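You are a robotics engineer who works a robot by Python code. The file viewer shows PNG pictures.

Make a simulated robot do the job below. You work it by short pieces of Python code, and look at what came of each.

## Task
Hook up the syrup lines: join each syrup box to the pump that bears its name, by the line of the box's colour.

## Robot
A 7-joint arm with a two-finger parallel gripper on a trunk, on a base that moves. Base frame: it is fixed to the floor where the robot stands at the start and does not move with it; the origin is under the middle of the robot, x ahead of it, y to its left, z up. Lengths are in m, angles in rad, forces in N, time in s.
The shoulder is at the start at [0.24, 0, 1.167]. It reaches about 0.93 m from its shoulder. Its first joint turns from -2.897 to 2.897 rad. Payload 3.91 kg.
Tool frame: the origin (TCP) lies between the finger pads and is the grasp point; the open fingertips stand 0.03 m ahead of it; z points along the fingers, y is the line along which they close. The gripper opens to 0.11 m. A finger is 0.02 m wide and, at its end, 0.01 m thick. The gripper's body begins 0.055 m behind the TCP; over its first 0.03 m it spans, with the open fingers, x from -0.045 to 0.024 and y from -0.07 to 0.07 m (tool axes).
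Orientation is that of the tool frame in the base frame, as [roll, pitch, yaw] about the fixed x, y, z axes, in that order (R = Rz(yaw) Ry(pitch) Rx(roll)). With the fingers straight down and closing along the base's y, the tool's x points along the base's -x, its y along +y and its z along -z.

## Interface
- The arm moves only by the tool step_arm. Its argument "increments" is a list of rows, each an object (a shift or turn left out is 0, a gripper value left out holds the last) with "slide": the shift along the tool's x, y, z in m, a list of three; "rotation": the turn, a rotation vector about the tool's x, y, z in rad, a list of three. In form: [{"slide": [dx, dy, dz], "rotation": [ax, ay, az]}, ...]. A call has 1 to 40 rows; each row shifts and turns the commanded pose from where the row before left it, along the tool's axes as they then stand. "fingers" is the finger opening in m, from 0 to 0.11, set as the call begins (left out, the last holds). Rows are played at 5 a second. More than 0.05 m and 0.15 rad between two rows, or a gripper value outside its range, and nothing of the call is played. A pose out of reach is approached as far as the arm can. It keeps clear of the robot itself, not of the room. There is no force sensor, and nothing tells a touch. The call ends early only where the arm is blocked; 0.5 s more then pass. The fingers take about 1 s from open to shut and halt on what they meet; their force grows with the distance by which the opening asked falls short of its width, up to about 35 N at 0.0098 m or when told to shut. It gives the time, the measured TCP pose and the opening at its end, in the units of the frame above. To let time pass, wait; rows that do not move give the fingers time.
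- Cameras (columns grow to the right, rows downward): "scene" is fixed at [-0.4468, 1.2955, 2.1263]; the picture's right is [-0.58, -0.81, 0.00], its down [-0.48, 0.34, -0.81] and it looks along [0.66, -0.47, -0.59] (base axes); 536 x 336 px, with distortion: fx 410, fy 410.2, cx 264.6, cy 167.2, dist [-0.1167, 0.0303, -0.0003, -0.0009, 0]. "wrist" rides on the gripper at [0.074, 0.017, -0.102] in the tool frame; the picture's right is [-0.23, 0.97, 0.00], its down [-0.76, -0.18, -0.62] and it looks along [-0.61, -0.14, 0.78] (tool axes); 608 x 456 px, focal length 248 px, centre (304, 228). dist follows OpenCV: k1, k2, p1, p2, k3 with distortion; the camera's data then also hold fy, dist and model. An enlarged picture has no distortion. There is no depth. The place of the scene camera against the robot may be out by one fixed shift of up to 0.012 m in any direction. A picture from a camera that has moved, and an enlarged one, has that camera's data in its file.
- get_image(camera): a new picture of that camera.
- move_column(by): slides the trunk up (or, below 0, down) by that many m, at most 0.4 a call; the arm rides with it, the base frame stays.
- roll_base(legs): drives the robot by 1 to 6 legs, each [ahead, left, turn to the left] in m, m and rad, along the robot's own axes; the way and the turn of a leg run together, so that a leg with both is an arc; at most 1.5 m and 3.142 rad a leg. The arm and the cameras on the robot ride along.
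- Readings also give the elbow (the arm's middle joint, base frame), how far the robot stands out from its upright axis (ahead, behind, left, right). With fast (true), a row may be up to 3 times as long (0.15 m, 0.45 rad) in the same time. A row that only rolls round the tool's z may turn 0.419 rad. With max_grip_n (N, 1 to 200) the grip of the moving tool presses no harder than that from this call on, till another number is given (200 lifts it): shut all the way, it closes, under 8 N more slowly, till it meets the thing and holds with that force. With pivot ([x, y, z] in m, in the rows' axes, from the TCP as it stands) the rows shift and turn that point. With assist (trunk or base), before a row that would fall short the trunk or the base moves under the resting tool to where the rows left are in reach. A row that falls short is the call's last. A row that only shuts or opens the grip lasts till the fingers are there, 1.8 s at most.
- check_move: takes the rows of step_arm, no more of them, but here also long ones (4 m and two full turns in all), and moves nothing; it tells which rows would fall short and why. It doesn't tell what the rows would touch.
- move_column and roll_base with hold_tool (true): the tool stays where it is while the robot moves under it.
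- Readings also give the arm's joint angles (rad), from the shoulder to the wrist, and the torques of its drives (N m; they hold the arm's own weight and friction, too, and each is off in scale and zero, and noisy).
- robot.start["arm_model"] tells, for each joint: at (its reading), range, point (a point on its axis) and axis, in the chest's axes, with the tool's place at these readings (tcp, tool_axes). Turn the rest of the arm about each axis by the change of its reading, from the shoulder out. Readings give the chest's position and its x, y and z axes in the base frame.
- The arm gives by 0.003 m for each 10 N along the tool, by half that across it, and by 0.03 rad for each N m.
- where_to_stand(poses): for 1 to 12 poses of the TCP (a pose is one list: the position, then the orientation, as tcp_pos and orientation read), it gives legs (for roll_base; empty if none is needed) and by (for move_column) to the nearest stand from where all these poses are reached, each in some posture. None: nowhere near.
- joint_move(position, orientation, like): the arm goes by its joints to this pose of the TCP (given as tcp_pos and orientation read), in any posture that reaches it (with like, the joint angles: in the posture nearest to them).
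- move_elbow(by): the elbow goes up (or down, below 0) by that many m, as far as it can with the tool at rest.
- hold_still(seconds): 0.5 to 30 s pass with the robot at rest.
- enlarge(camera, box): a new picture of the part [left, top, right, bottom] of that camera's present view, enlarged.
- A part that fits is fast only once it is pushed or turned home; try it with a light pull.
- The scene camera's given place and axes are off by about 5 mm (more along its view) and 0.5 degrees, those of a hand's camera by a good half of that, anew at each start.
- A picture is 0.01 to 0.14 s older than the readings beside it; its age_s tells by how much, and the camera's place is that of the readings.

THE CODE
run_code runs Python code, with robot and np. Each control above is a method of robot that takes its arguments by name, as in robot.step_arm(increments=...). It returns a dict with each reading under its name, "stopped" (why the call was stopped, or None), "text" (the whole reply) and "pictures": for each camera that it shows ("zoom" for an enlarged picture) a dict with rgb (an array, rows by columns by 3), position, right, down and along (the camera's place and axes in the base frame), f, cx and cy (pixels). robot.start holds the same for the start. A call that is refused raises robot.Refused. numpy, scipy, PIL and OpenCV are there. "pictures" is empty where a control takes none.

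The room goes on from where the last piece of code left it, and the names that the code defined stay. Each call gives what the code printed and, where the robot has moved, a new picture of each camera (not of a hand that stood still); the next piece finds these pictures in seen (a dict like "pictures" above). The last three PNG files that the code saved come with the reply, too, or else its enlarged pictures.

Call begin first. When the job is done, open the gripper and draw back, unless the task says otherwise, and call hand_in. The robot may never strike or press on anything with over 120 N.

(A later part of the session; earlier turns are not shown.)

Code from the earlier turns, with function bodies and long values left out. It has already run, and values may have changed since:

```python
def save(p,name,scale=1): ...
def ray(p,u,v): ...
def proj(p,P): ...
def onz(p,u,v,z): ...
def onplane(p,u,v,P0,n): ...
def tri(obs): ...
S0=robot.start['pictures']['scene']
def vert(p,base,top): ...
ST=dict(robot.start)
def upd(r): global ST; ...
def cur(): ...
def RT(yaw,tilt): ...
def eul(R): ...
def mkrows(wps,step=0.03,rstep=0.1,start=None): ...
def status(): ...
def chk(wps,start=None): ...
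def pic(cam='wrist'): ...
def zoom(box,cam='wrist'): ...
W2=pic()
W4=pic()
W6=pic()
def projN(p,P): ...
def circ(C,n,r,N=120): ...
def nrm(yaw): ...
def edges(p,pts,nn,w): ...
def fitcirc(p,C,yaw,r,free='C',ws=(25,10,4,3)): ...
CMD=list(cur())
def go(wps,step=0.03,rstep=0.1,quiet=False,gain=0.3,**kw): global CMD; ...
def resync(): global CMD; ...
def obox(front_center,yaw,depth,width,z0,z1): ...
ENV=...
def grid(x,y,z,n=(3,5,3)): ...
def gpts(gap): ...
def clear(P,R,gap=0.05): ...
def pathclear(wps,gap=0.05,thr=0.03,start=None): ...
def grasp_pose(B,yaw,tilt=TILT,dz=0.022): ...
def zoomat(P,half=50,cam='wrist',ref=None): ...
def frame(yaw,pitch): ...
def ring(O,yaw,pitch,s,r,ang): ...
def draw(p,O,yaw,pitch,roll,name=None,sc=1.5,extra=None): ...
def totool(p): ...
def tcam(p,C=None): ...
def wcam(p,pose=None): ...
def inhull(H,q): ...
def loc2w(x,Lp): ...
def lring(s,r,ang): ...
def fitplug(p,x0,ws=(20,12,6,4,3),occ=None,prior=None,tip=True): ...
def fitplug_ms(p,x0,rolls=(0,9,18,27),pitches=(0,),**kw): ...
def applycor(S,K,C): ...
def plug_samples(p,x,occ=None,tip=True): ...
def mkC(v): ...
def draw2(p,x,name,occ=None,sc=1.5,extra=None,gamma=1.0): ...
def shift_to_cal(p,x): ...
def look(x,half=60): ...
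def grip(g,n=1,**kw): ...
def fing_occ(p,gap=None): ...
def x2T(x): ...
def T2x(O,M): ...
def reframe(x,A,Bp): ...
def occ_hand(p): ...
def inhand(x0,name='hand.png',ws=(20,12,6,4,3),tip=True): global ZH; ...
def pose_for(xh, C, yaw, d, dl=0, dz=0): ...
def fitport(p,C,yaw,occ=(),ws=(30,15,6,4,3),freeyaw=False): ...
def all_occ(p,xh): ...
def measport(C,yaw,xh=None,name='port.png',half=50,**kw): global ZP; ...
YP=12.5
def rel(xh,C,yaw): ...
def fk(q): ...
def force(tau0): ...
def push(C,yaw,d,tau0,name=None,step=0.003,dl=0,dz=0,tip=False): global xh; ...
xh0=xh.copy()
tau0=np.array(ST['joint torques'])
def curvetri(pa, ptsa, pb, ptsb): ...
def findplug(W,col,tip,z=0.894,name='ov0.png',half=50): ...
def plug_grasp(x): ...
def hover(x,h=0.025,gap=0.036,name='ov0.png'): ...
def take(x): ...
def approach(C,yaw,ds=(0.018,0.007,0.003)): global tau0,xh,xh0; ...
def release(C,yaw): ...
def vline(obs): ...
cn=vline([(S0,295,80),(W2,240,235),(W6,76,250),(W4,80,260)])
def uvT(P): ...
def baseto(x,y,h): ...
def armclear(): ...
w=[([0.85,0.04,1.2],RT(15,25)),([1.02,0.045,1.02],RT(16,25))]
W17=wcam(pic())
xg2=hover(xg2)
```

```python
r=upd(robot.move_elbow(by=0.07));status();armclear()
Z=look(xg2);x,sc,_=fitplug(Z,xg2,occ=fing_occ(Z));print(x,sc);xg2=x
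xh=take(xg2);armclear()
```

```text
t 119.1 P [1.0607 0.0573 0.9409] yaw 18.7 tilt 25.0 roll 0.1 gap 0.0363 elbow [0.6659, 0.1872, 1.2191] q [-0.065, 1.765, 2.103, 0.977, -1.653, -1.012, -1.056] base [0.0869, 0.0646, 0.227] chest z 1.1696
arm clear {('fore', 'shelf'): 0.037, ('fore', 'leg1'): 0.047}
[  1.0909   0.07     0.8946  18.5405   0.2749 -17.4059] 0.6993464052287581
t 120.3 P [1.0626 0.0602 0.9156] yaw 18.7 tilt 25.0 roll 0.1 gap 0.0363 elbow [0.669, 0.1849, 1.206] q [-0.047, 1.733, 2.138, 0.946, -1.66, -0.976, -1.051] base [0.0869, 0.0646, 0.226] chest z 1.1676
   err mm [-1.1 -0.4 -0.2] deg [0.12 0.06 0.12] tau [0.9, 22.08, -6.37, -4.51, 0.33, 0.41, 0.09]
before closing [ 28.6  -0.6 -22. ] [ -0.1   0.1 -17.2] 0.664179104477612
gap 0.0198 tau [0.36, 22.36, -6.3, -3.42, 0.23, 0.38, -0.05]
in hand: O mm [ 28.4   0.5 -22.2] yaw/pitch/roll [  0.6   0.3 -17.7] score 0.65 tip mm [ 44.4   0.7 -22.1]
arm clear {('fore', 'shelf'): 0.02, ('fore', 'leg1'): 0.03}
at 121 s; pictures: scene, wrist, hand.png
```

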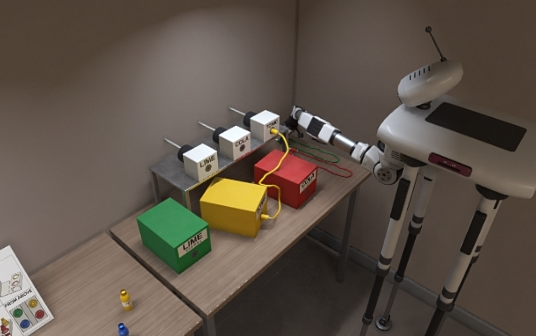

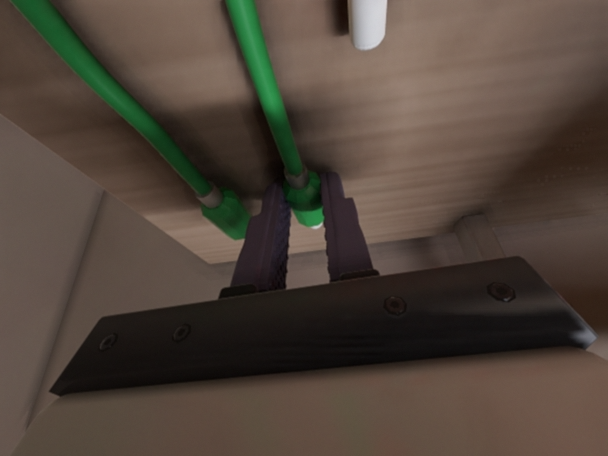

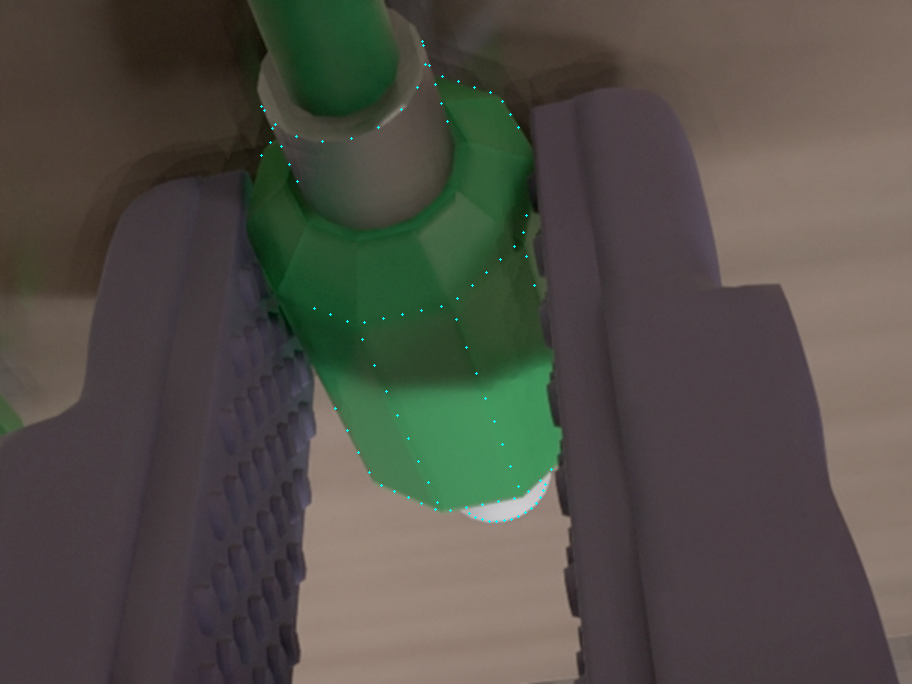

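```python
w=[(CMD[0]+[-0.005,-0.005,0.06],None),([1.0,0.03,1.12],RT(15,28)),([0.92,0.0,1.33],RT(13,50))]
pathclear(w,0.02,thr=0.04);chk(w);go(w,step=0.015,rstep=0.05);armclear()
Zs=zoom([250,50,400,200],'scene');save(Zs,'sc.png',1.5)
```

```text
clear: {('fing', 'table'): 0.002, ('body', 'shelf'): 0.034}
every row is in reach
t 127.9 P [ 0.9185 -0.0003  1.3309] yaw 12.9 tilt 49.8 roll -0.1 gap 0.0198 elbow [0.6139, 0.2576, 1.3161] q [-0.325, 1.967, 1.162, 1.571, -1.134, -1.693, -1.185] base [0.0869, 0.0646, 0.227] chest z 1.1656
   err mm [-1.5 -0.3  0.9] deg [-0.13  0.13 -0.13] tau [-0.29, 15.18, -8.91, -2.54, 0.94, 0.65, -0.05]
arm clear {}
at 128 s; pictures: scene, wrist, sc.png
```

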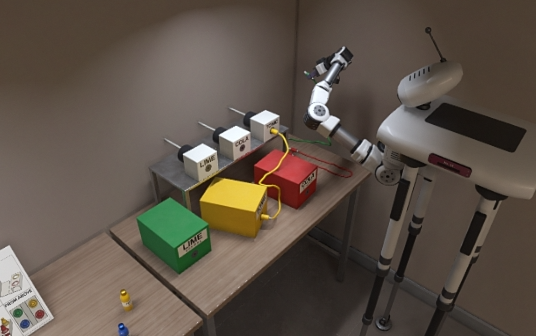

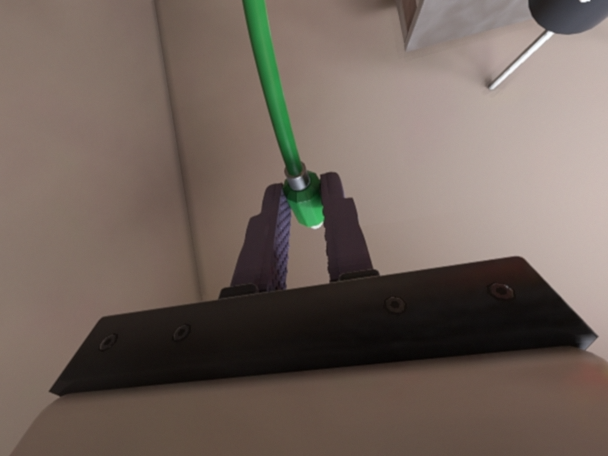

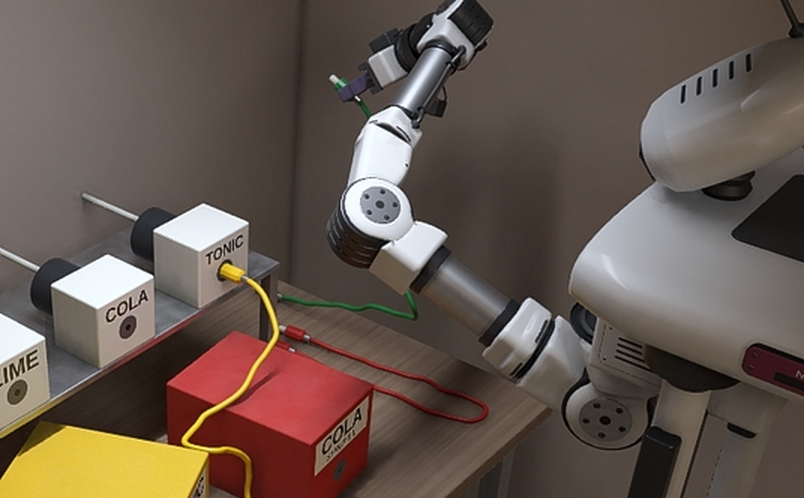

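```python
w=[([0.90,0.0,1.55],RT(13,85)),([0.86,0.0,1.70],RT(13,108))]
chk(w+[([0.83,0.0,1.78],RT(13,120))]);go(w,step=0.015,rstep=0.05);armclear()
Zs=zoom([230,0,430,200],'scene');save(Zs,'sc.png',1.5)
```

```text
every row is in reach
t 133.9 P [0.8601 0.0007 1.7008] yaw 12.9 tilt 108.0 roll 0.1 gap 0.0198 elbow [0.6311, 0.1625, 1.341] q [0.005, 1.998, 0.66, 1.339, -0.068, -1.431, -0.644] base [0.0869, 0.0646, 0.226] chest z 1.1674
   err mm [0.1 0.7 0.8] deg [ 0.05  0.03 -0.1 ] tau [-0.07, 15.4, -5.24, -0.26, 0.73, 1.17, -0.05]
arm clear {}
at 135 s; pictures: scene, wrist, sc.png
```

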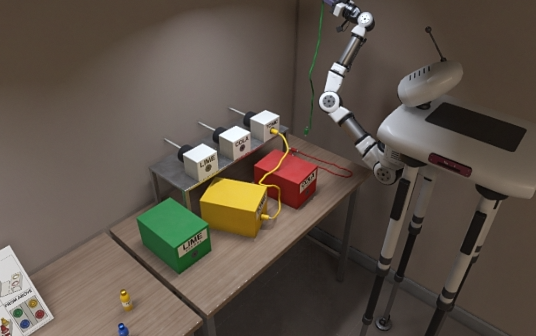

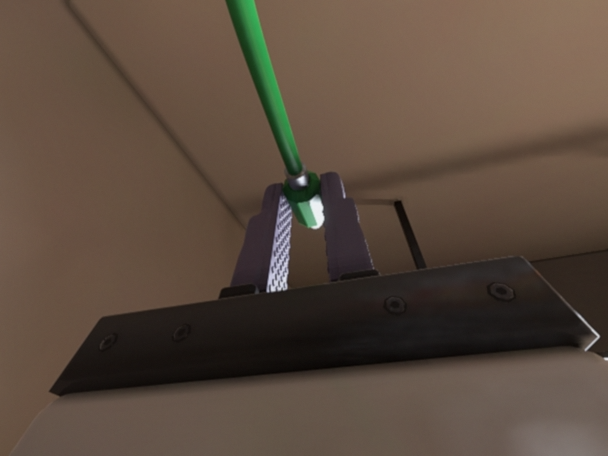

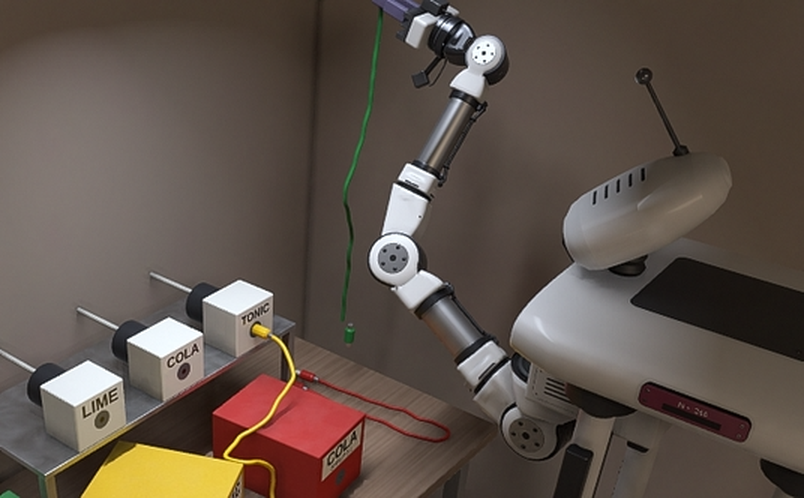

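```python
def onvert(p,u,v,xy):
    o,d=ray(p,u,v);t=((np.array(xy)-o[:2])@d[:2])/(d[:2]@d[:2]);return o+d*t
print('loose end',onvert(Zs,349/1.5,343/1.5,[0.87,0.0]))
w=[([0.78,-0.015,1.74],RT(13,112))]
chk(w);go(w,step=0.008,rstep=0.05)
r=upd(robot.roll_base(legs=[[-0.18,0,0]]));resync();status();print(uvT(CMD[0]),uvT(ST['robot x, y, heading']))
upd(robot.hold_still(seconds=3))
```

```text
loose end [0.8994 0.0313 0.9939]
every row is in reach
t 141.0 P [ 0.7782 -0.0152  1.7401] yaw 12.8 tilt 111.9 roll -0.1 gap 0.0198 elbow [0.628, 0.1233, 1.3539] q [0.15, 2.021, 0.525, 1.407, 0.087, -1.532, -0.475] base [0.0869, 0.0646, 0.227] chest z 1.1669
   err mm [-1.8 -0.2  0.1] deg [-0.08  0.05 -0.24] tau [-0.52, 15.0, -4.61, -0.14, 0.62, 1.37, -0.06]
t 143.2 P [ 0.6039 -0.0548  1.7418] yaw 12.8 tilt 112.0 roll -0.1 gap 0.0198 elbow [0.4512, 0.0809, 1.3489] q [0.15, 2.021, 0.525, 1.407, 0.087, -1.532, -0.475] base [-0.0918, 0.0228, 0.22] chest z 1.1663
(np.float64(0.037), np.float64(0.03)) (np.float64(-0.626), np.float64(0.255))
at 147 s; pictures: scene, wrist
```

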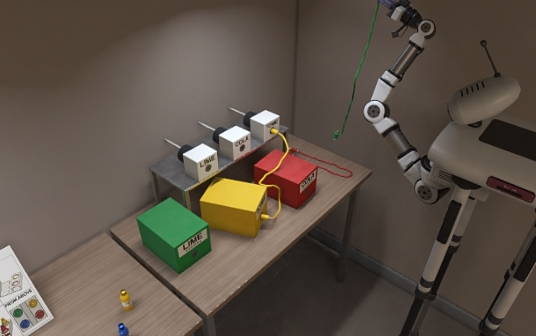

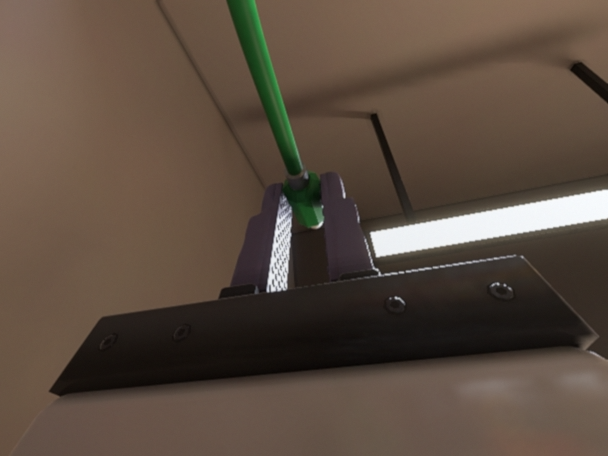

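```python
def greenend(box):
    p=pic('scene');im=p['rgb'].astype(int);l,t,r_,b=box;sub=im[t:b,l:r_]
    m=(sub[...,1]>sub[...,0]+12)&(sub[...,1]>sub[...,2]+8);ys,xs=np.nonzero(m)
    k=ys>=ys.max()-4;return p,xs[k].mean()+l,ys[k].mean()+t
def watch(box,n=8,xy=None):
    for i in range(n):
        r=upd(robot.hold_still(seconds=0.5));p,u,v=greenend(box);print(ST['time'],round(u,1),round(v,1),onvert(p,u,v,CMD[0][:2] if xy is None else xy))
watch([315,60,400,175])
```

```text
150.4 374.9 152.8 [ 0.5643 -0.0838  1.0295]
151.8 374.1 152.8 [ 0.5674 -0.0817  1.0286]
153.1 367.0 150.8 [ 0.5956 -0.0612  1.0325]
154.5 356.6 146.8 [ 0.6364 -0.0282  1.0464]
155.8 350.9 144.6 [ 0.6576 -0.0094  1.0552]
157.2 347.2 142.5 [0.6712 0.0035 1.0648]
158.6 349.7 143.5 [ 0.6621 -0.0052  1.0603]
159.9 353.8 144.9 [ 0.6471 -0.0188  1.0554]
at 161 s; pictures: scene, wrist
```

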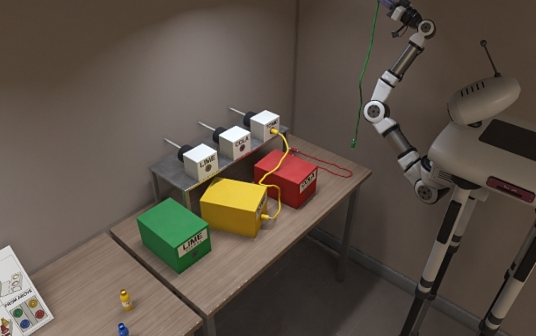

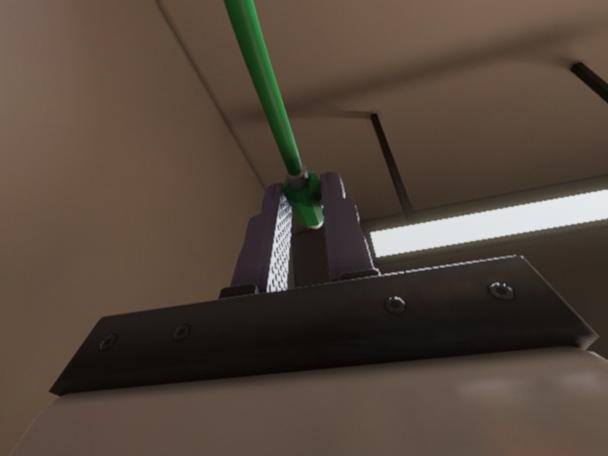

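```python
upd(robot.hold_still(seconds=25))
r=upd(robot.roll_base(legs=[[0,0.62,0]]));resync();status();print(uvT(CMD[0]),uvT(ST['robot x, y, heading']))
upd(robot.hold_still(seconds=30))
```

```text
t 191.3 P [0.4698 0.538  1.7404] yaw 12.1 tilt 111.8 roll -0.0 gap 0.0198 elbow [0.3199, 0.6746, 1.3484] q [0.15, 2.021, 0.525, 1.408, 0.087, -1.532, -0.475] base [-0.2246, 0.6184, 0.214] chest z 1.1661
(np.float64(0.033), np.float64(0.638)) (np.float64(-0.628), np.float64(0.865))
at 222 s; pictures: scene, wrist
```

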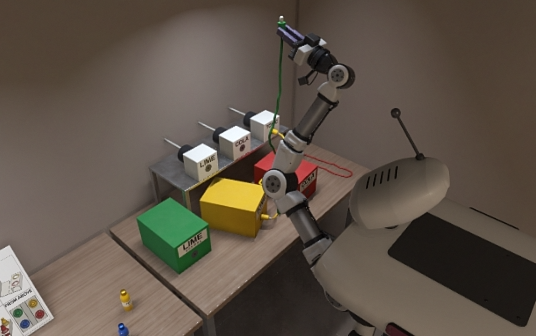

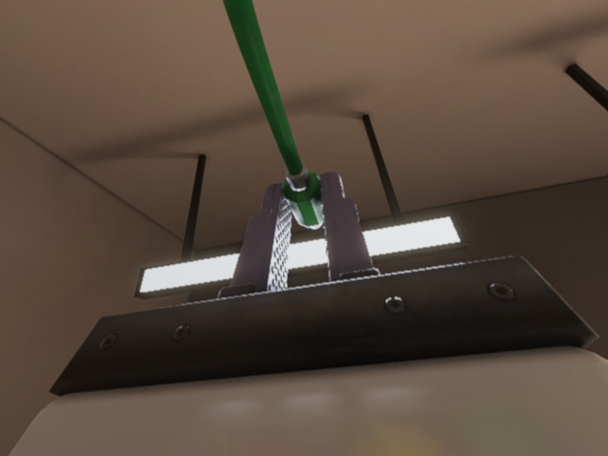

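```python
w=[([0.435,0.915,1.66],RT(20,105))]
chk(w+[([0.435,0.915,1.56],RT(20,95)),([0.45,0.75,1.42],RT(13,70)),([0.58,0.68,1.3],RT(13,40)),([0.68,0.65,1.16],RT(13,25))])
go(w,step=0.01,rstep=0.05)
upd(robot.hold_still(seconds=15))
Zs=zoom([130,100,330,300],'scene');save(Zs,'sc.png',1.5)
```

```text
every row is in reach
t 230.0 P [0.4343 0.9125 1.6609] yaw 20.3 tilt 105.2 roll 0.2 gap 0.0198 elbow [0.2989, 0.8703, 1.2496] q [-0.389, 1.705, -0.017, 1.693, -0.244, -1.559, -0.042] base [-0.2246, 0.6181, 0.214] chest z 1.1677
   err mm [-0.7 -2.5  0.9] deg [ 0.21 -0.1   0.3 ] tau [0.64, 17.05, -0.37, -0.41, 0.01, 1.52, -0.03]
at 245 s; pictures: scene, wrist, sc.png
```

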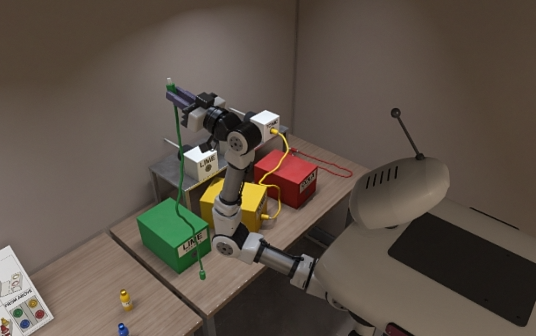

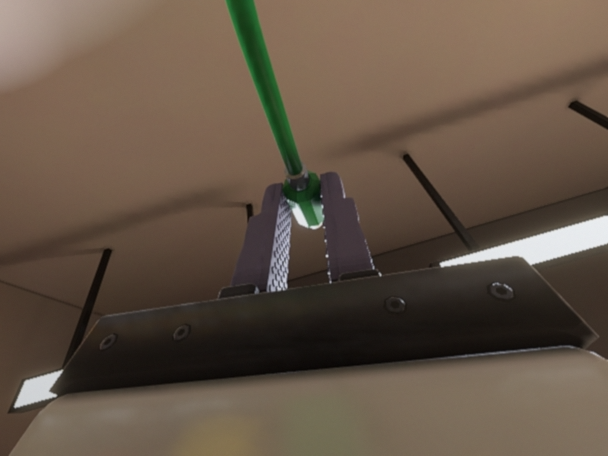

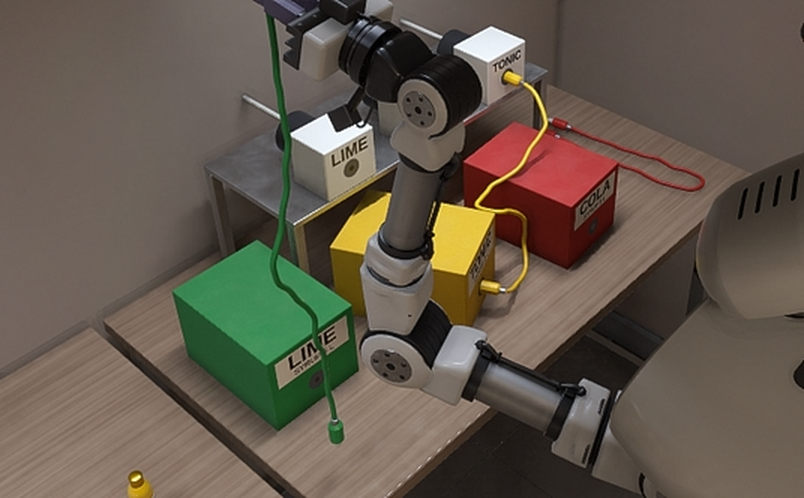

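```python
print(onvert(Zs,337/1.5,441/1.5,[0.45,0.92]),onz(Zs,337/1.5,441/1.5,0.96))
w=[([0.44,0.915,1.59],RT(20,100)),([0.445,0.86,1.555],RT(20,92))]
go(w,step=0.008,rstep=0.04);armclear()
Zs=zoom([130,150,280,300],'scene');save(Zs,'sc.png',1.5)
```

```text
[0.452  0.9249 0.9392] [0.4363 0.9314 0.96  ]
t 249.3 P [0.4456 0.8589 1.5551] yaw 20.1 tilt 92.2 roll 0.3 gap 0.0198 elbow [0.3185, 0.854, 1.1973] q [-0.332, 1.559, 0.07, 1.936, -0.201, -1.864, -0.133] base [-0.2246, 0.6181, 0.214] chest z 1.1677
   err mm [ 0.6 -1.1  0.1] deg [ 0.32 -0.1   0.06] tau [0.33, 16.31, -1.77, -0.61, 0.03, 1.4, 0.05]
arm clear {}
at 250 s; pictures: scene, wrist, sc.png
```

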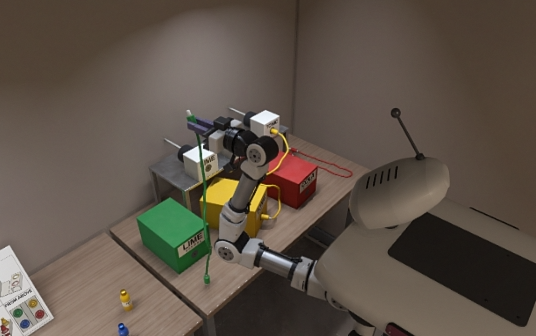

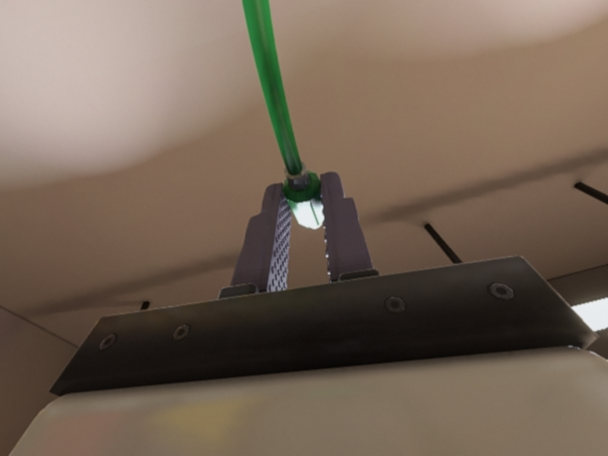

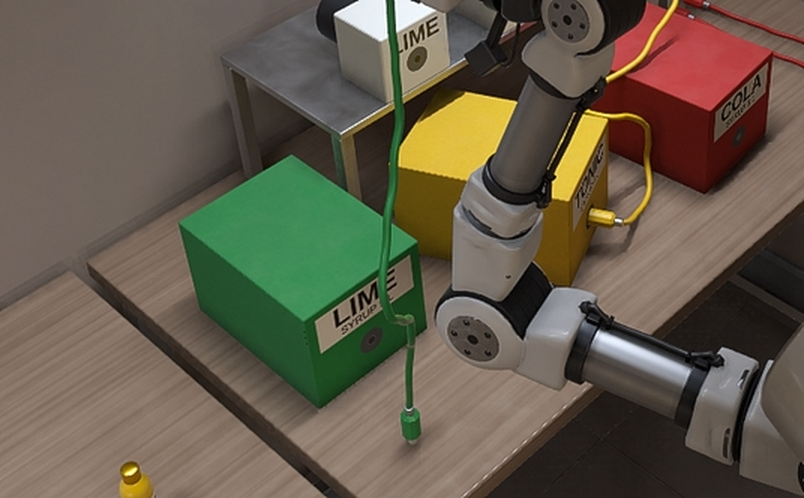

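```python
w=[([0.45,0.77,1.50],RT(20,85))]
chk(w);go(w,step=0.008,rstep=0.04);armclear()
Zs1=zoom([130,150,280,300],'scene');save(Zs1,'sc1.png',1.5)
w=[([0.48,0.71,1.43],RT(20,72))]
chk(w);go(w,step=0.008,rstep=0.04);armclear()
Zs=zoom([130,150,280,300],'scene');save(Zs,'sc.png',1.5)
```

```text
every row is in reach
t 253.5 P [0.451  0.7709 1.5003] yaw 19.9 tilt 85.3 roll 0.1 gap 0.0198 elbow [0.2961, 0.8911, 1.2101] q [-0.473, 1.599, 0.379, 2.065, -0.391, -2.012, -0.545] base [-0.2245, 0.6181, 0.214] chest z 1.1678
   err mm [1.  0.9 0.3] deg [ 0.23 -0.19 -0.11] tau [0.41, 14.4, -4.54, -2.3, 0.53, 1.37, 0.09]
arm clear {}
every row is in reach
t 256.6 P [0.4789 0.7102 1.4298] yaw 20.2 tilt 72.4 roll -0.2 gap 0.0198 elbow [0.2635, 0.9167, 1.2564] q [-0.613, 1.744, 0.668, 2.044, -0.752, -2.009, -0.983] base [-0.2246, 0.618, 0.214] chest z 1.1656
   err mm [-1.1  0.2 -0.2] deg [-0.05 -0.41  0.2 ] tau [0.03, 12.78, -7.39, -2.74, 0.85, 0.82, -0.01]
arm clear {}
at 257 s; pictures: scene, wrist, sc1.png, sc.png
```

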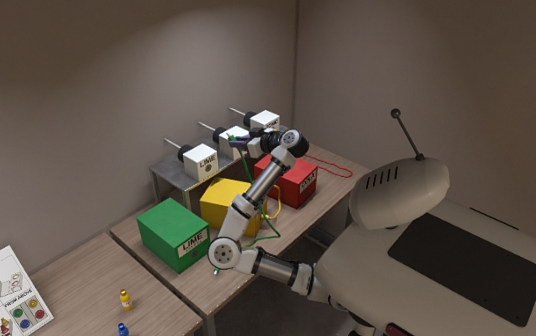

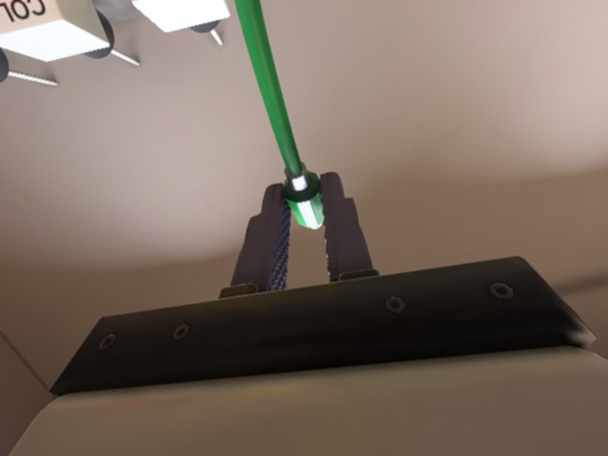

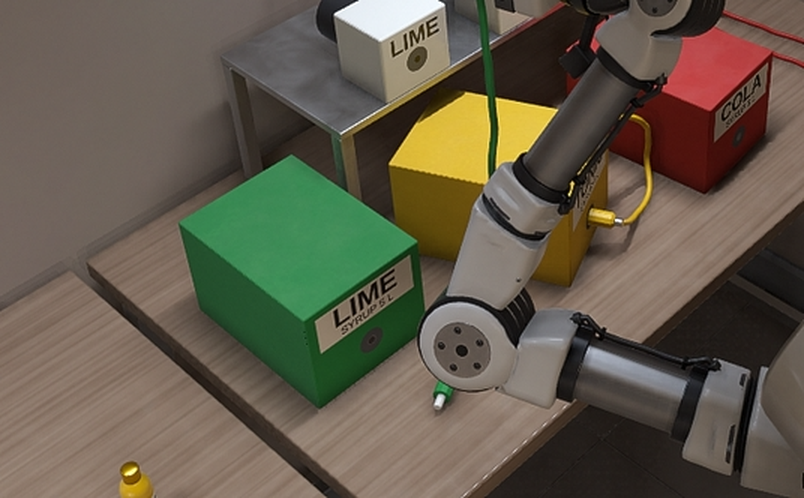

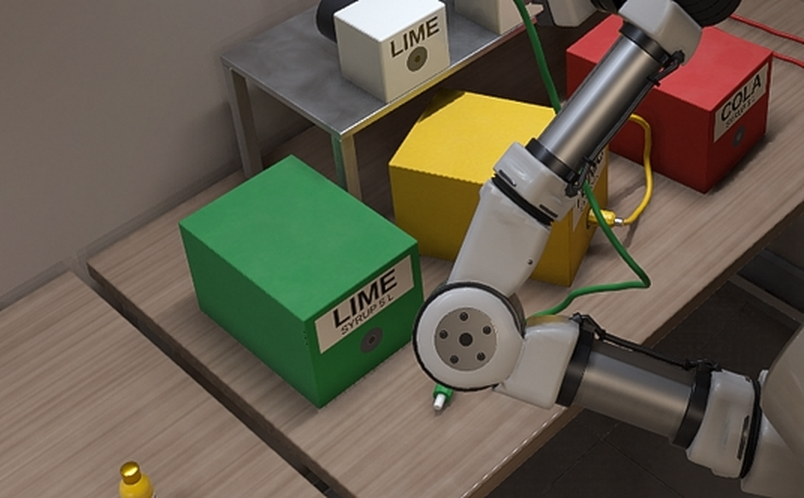

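```python
PP_lime=np.array([0.7826,0.6745,1.1365])
w=[([0.56,0.71,1.33],RT(15,48)),([0.63,0.68,1.23],RT(13,30)),pose_for(xh,PP_lime,YP,0.07)]
pathclear(w,0.02,thr=0.05);chk(w);go(w,step=0.01,rstep=0.04);armclear()
xh=inhand(xh,ws=(12,8,6,4,3))
PP_lime=measport(PP_lime,YP,xh,ws=(50,30,15,6,4,3));rel(xh,PP_lime,YP)
Zs=zoom([130,150,280,300],'scene');save(Zs,'sc.png',1.5)
```

```text
clear: {}
every row is in reach
t 265.8 P [0.6701 0.649  1.1591] yaw 11.9 tilt 24.8 roll 0.2 gap 0.0198 elbow [0.3233, 0.8405, 1.2095] q [-0.374, 1.649, 1.196, 1.356, -1.206, -1.698, -0.897] base [-0.2246, 0.6181, 0.214] chest z 1.1691
   err mm [-0.9 -0.6  0.2] deg [ 0.22 -0.1  -0.03] tau [-0.88, 19.09, -9.19, 0.56, 0.23, 0.51, 0.03]
arm clear {}
in hand: O mm [ 29.1   0.3 -22.5] yaw/pitch/roll [  0.3   0.6 -18.6] score 0.69 tip mm [ 45.1   0.3 -22.3]
port [0.784  0.675  1.1368] yaw 12.5 inliers 51 / 51
tip rel. port mm: along -71.1 left -0.6 up -0.3 | yaw err -0.3 pitch 0.3
at 266 s; pictures: scene, wrist, hand.png, port.png, sc.png
```

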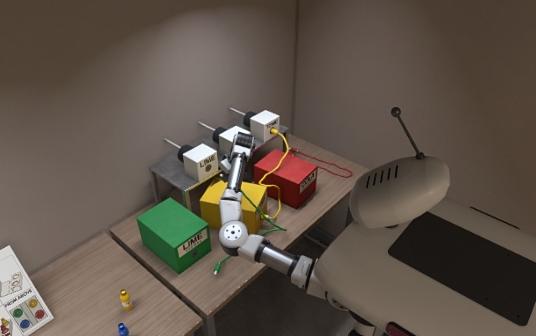

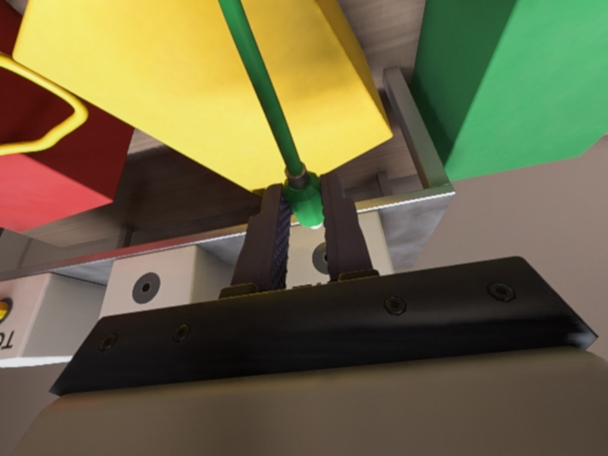

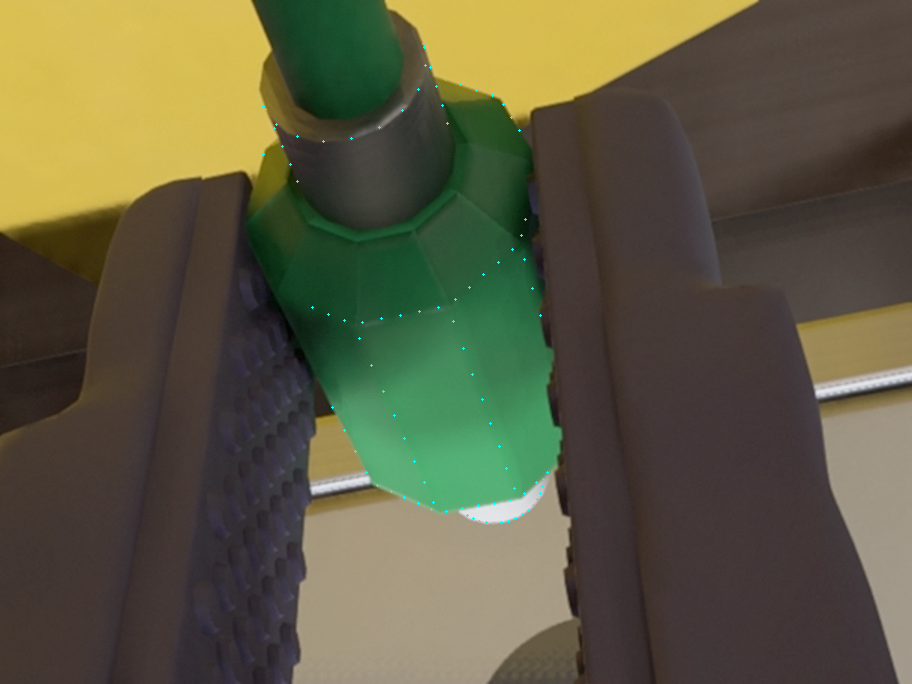

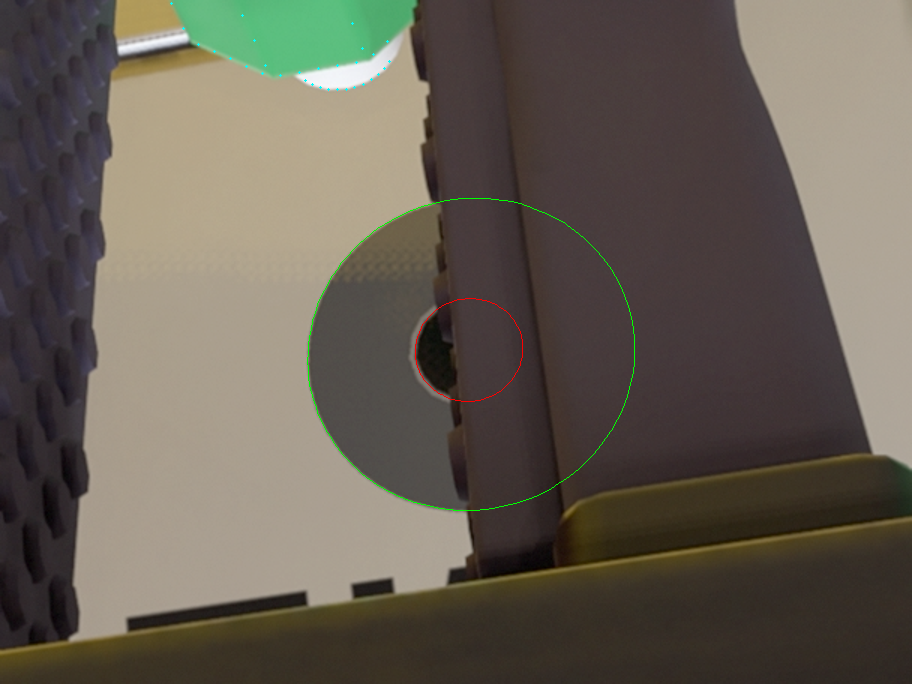

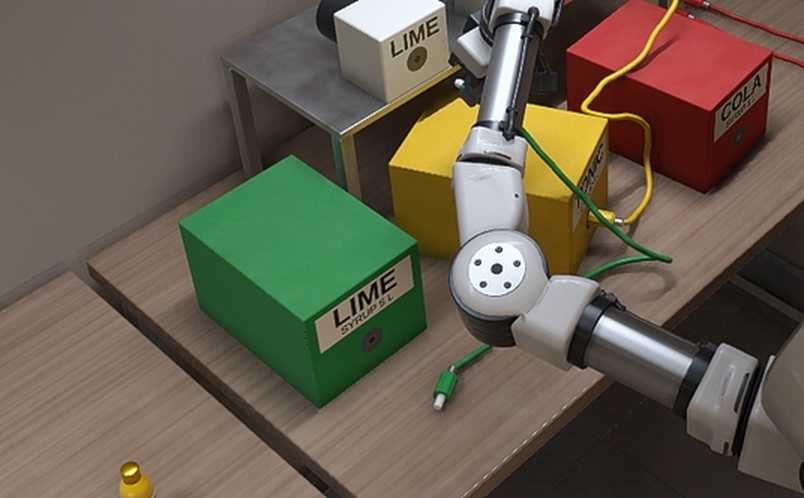

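```python
PP_lime=approach(PP_lime,YP,ds=(0.03,0.016,0.007,0.003))
```

```text
in hand: O mm [ 28.6   0.3 -22.2] yaw/pitch/roll [  0.3   0.5 -16.7] score 0.62 tip mm [ 44.6   0.4 -22.1]
port [0.7841 0.6752 1.136 ] yaw 12.5 inliers 46 / 46
tip rel. port mm: along -30.6 left -0.1 up 1.0 | yaw err 0.0 pitch -0.1
port [0.7847 0.6753 1.1366] yaw 12.5 inliers 43 / 43
tip rel. port mm: along -16.7 left 0.0 up -0.7 | yaw err -0.0 pitch -0.0
port [0.7844 0.6755 1.137 ] yaw 12.5 inliers 41 / 42
tip rel. port mm: along -6.7 left -0.2 up -0.4 | yaw err -0.0 pitch -0.0
port [0.785  0.6748 1.1358] yaw 12.5 inliers 30 / 30
tip rel. port mm: along -3.5 left 0.8 up 1.2 | yaw err -0.0 pitch -0.0
t 269.8 P [0.739  0.6652 1.1599] yaw 11.9 tilt 24.8 roll 0.2 gap 0.0198 elbow [0.3458, 0.7921, 1.2245] q [-0.22, 1.707, 1.23, 0.963, -1.199, -1.597, -0.686] base [-0.2246, 0.618, 0.214] chest z 1.163
at 270 s; pictures: scene, wrist, hand.png, p0.png, p1.png
```

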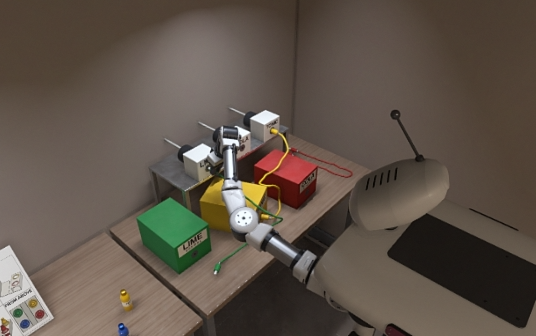

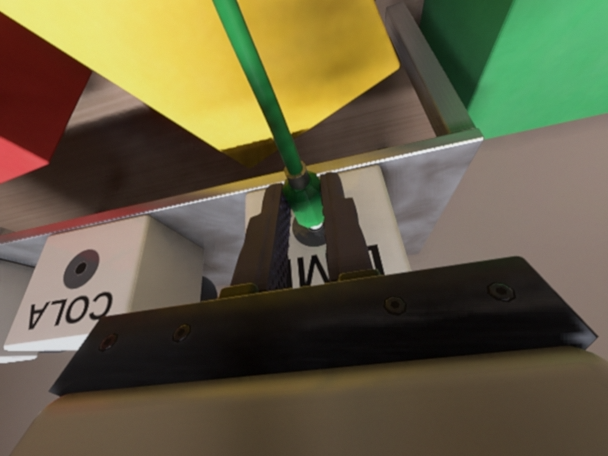

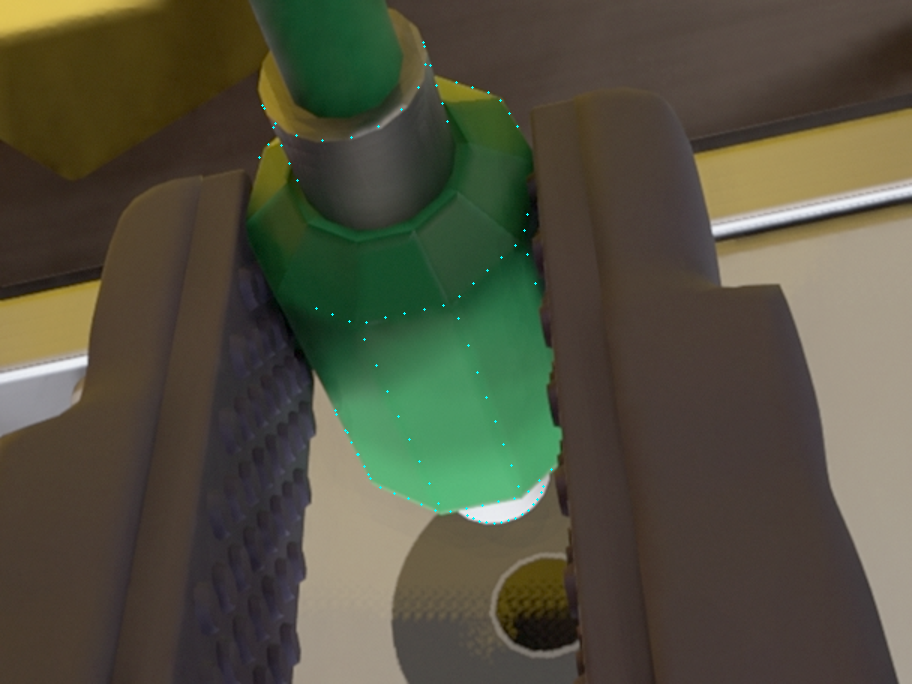

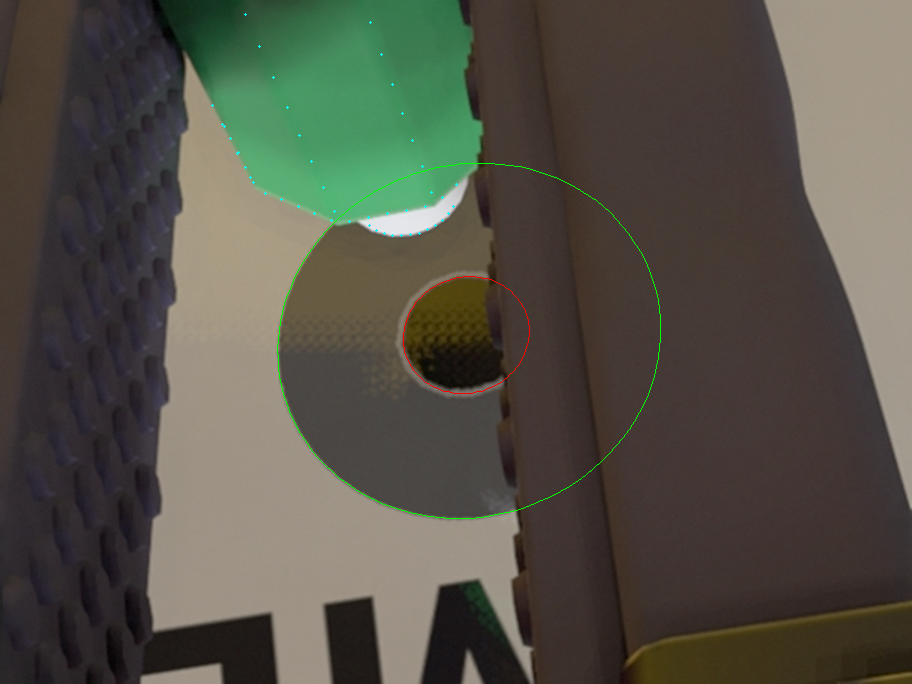

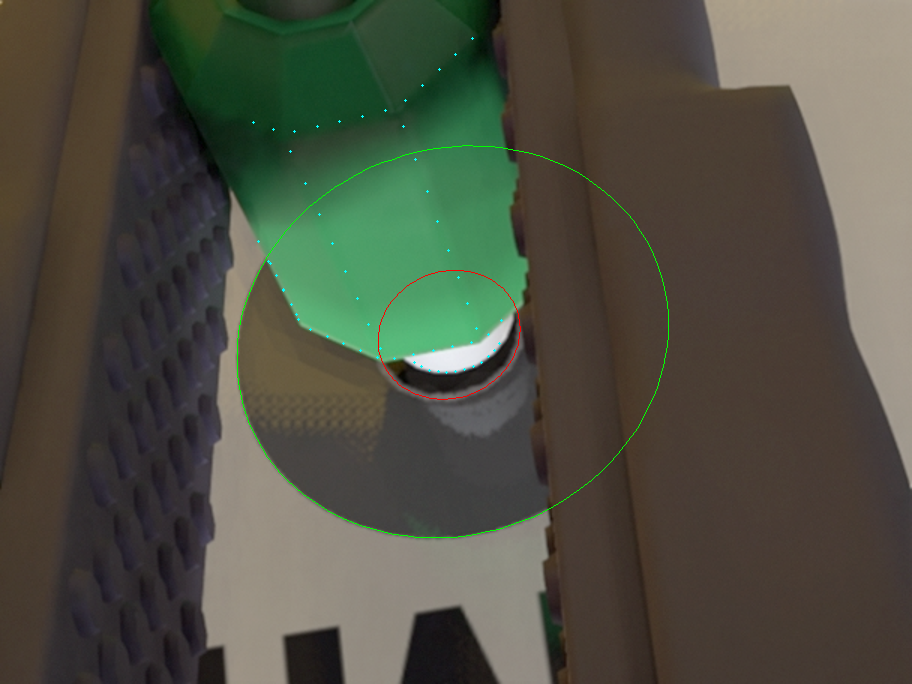

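```python
go([pose_for(xh0,PP_lime,YP,0.0015)],step=0.003,gain=0,quiet=True)
C2=measport(PP_lime,YP,xh,name='p0.png',ws=(15,6,4,3));e=rel(xh,C2,YP)
PP_lime=(PP_lime+C2)/2
for i,d in enumerate((0.006,)):
    push(PP_lime,YP,-d,tau0,f'p{i+1}.png')
```

```text
port [0.7842 0.6747 1.1363] yaw 12.5 inliers 31 / 31
tip rel. port mm: along -0.6 left -0.1 up -0.5 | yaw err -0.0 pitch -0.0
cmd depth 6.0 | F along 3.5 left -0.6 up -0.7 | pose err along -0.7 left 0.4 up 1.8 | gap 0.0198
in hand: O mm [ 28.9   0.3 -22.2] yaw/pitch/roll [  0.4   0.8 -18.5] score 0.58 tip mm [ 44.9   0.4 -22. ]
port [0.7862 0.6751 1.1357] yaw 12.5 inliers 27 / 27
tip rel. port mm: along 4.7 left -0.0 up 0.5 | yaw err 0.1 pitch 0.3
at 271 s; pictures: scene, wrist, p0.png, p1.png
```

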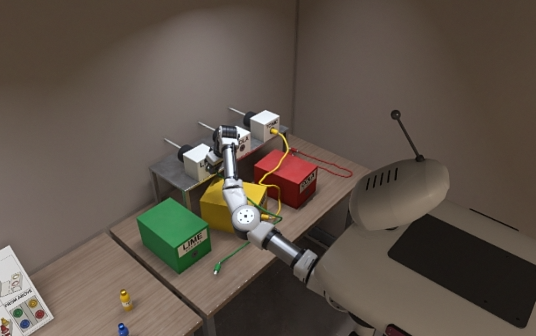

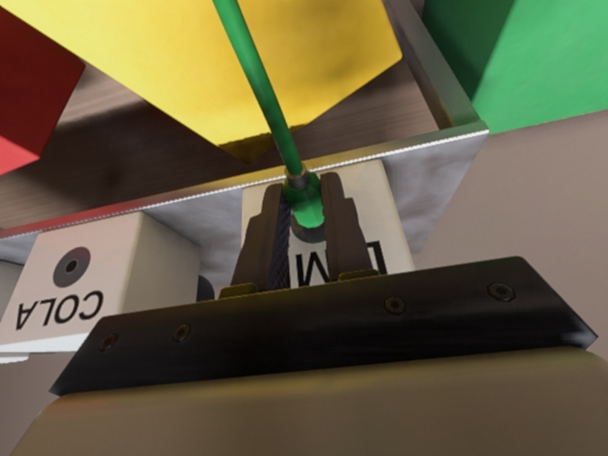

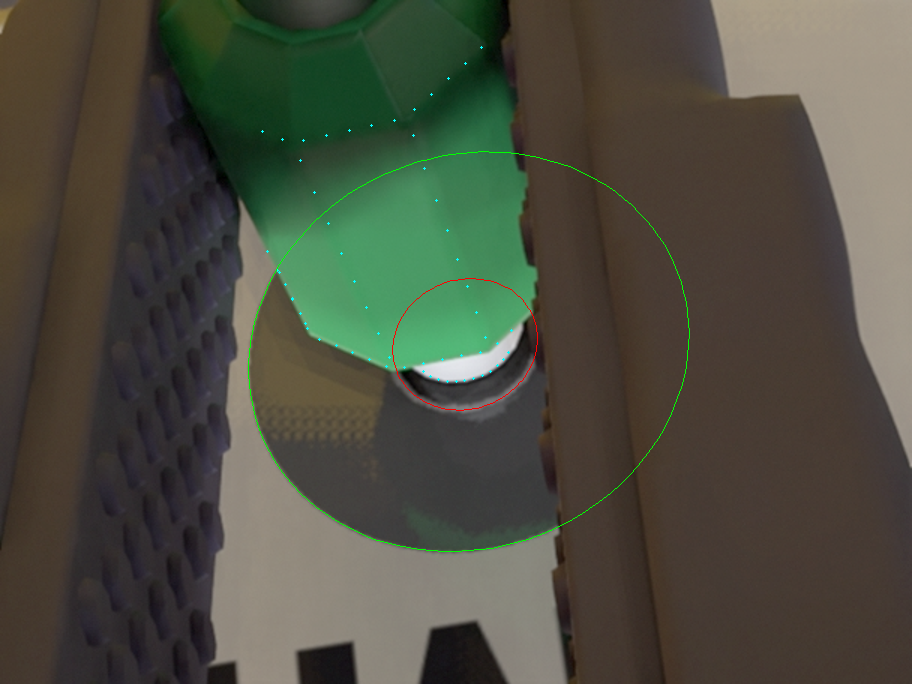

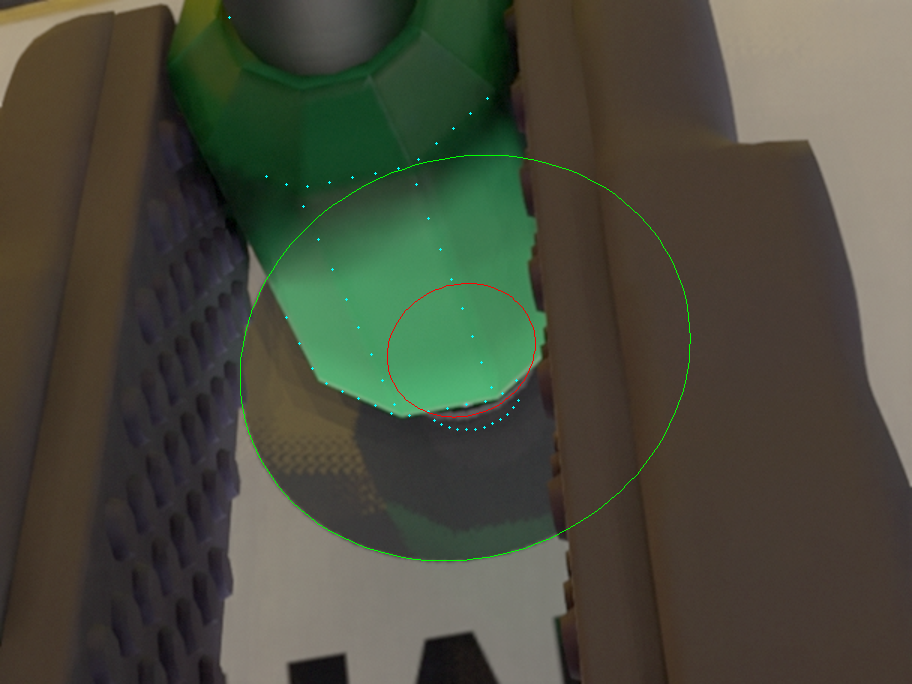

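```python
for d,n in ((0.012,None),(0.017,None),(0.020,'p0.png'),(0.0225,None),(0.025,'p1.png'),(0.017,None),(0.013,'p2.png')):
    push(PP_lime,YP,-d,tau0,n)
```

```text
cmd depth 12.0 | F along 6.6 left -1.3 up -0.4 | pose err along -1.5 left 0.8 up 1.4 | gap 0.0198
in hand: O mm [ 28.8   0.4 -22.1] yaw/pitch/roll [  0.4   0.9 -19. ] score 0.58 tip mm [ 44.8   0.5 -21.9]
port [0.7877 0.6752 1.1353] yaw 12.5 inliers 25 / 25
tip rel. port mm: along 9.2 left 0.2 up 0.9 | yaw err 0.1 pitch 0.4
cmd depth 17.0 | F along 13.9 left -1.6 up 1.7 | pose err along -5.0 left 1.0 up 2.1 | gap 0.0198
in hand: O mm [ 28.9   0.3 -22.2] yaw/pitch/roll [  0.4   0.8 -18.3] score 0.58 tip mm [ 44.9   0.4 -22. ]
port [0.7911 0.676  1.135 ] yaw 12.5 inliers 24 / 24
tip rel. port mm: along 10.7 left 0.2 up 1.1 | yaw err 0.0 pitch 0.2
cmd depth 20.0 | F along 13.2 left -1.3 up 1.6 | pose err along -3.2 left -0.2 up 2.6 | gap 0.0198
in hand: O mm [ 28.9   0.3 -22.2] yaw/pitch/roll [  0.4   0.9 -18.9] score 0.56 tip mm [ 44.9   0.4 -22. ]
port [0.7909 0.6758 1.1347] yaw 12.5 inliers 23 / 23
tip rel. port mm: along 14.0 left 0.3 up 1.5 | yaw err 0.0 pitch 0.3
cmd depth 22.5 | F along 17.8 left -1.6 up 2.6 | pose err along -5.6 left -0.2 up 2.7 | gap 0.0198
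in hand: O mm [ 28.9   0.3 -22.2] yaw/pitch/roll [  0.3   0.8 -18.4] score 0.59 tip mm [ 44.9   0.4 -22. ]
port [0.7912 0.6762 1.1356] yaw 12.5 inliers 22 / 22
tip rel. port mm: along 16.0 left -0.0 up 0.5 | yaw err 0.0 pitch 0.3
cmd depth 25.0 | F along 23.0 left -3.5 up 4.0 | pose err along -7.9 left -0.3 up 2.9 | gap 0.0198
in hand: O mm [ 28.9   0.3 -22.2] yaw/pitch/roll [  0.4   0.8 -19.1] score 0.58 tip mm [ 44.9   0.4 -22. ]
port [0.7943 0.6768 1.1353] yaw 12.5 inliers 23 / 23
tip rel. port mm: along 15.3 left 0.1 up 0.9 | yaw err 0.0 pitch 0.3
cmd depth 17.0 | F along 4.6 left -0.8 up -0.7 | pose err along -0.3 left -0.2 up 2.2 | gap 0.0198
in hand: O mm [ 28.9   0.3 -22.1] yaw/pitch/roll [  0.4   1.1 -19. ] score 0.56 tip mm [ 44.9   0.5 -21.8]
port [0.7878 0.6752 1.135 ] yaw 12.5 inliers 23 / 23
tip rel. port mm: along 14.1 left 0.3 up 1.4 | yaw err 0.1 pitch 0.5
cmd depth 13.0 | F along -7.6 left 1.5 up -1.7 | pose err along 3.4 left 1.2 up 1.1 | gap 0.0198
in hand: O mm [ 28.8   0.3 -22.1] yaw/pitch/roll [  0.4   1.  -18.3] score 0.57 tip mm [ 44.8   0.4 -21.8]
port [0.7841 0.6743 1.1351] yaw 12.5 inliers 23 / 23
tip rel. port mm: along 13.8 left 0.3 up 1.2 | yaw err 0.1 pitch 0.4
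at 276 s; pictures: scene, wrist, p0.png, p1.png, p2.png
```

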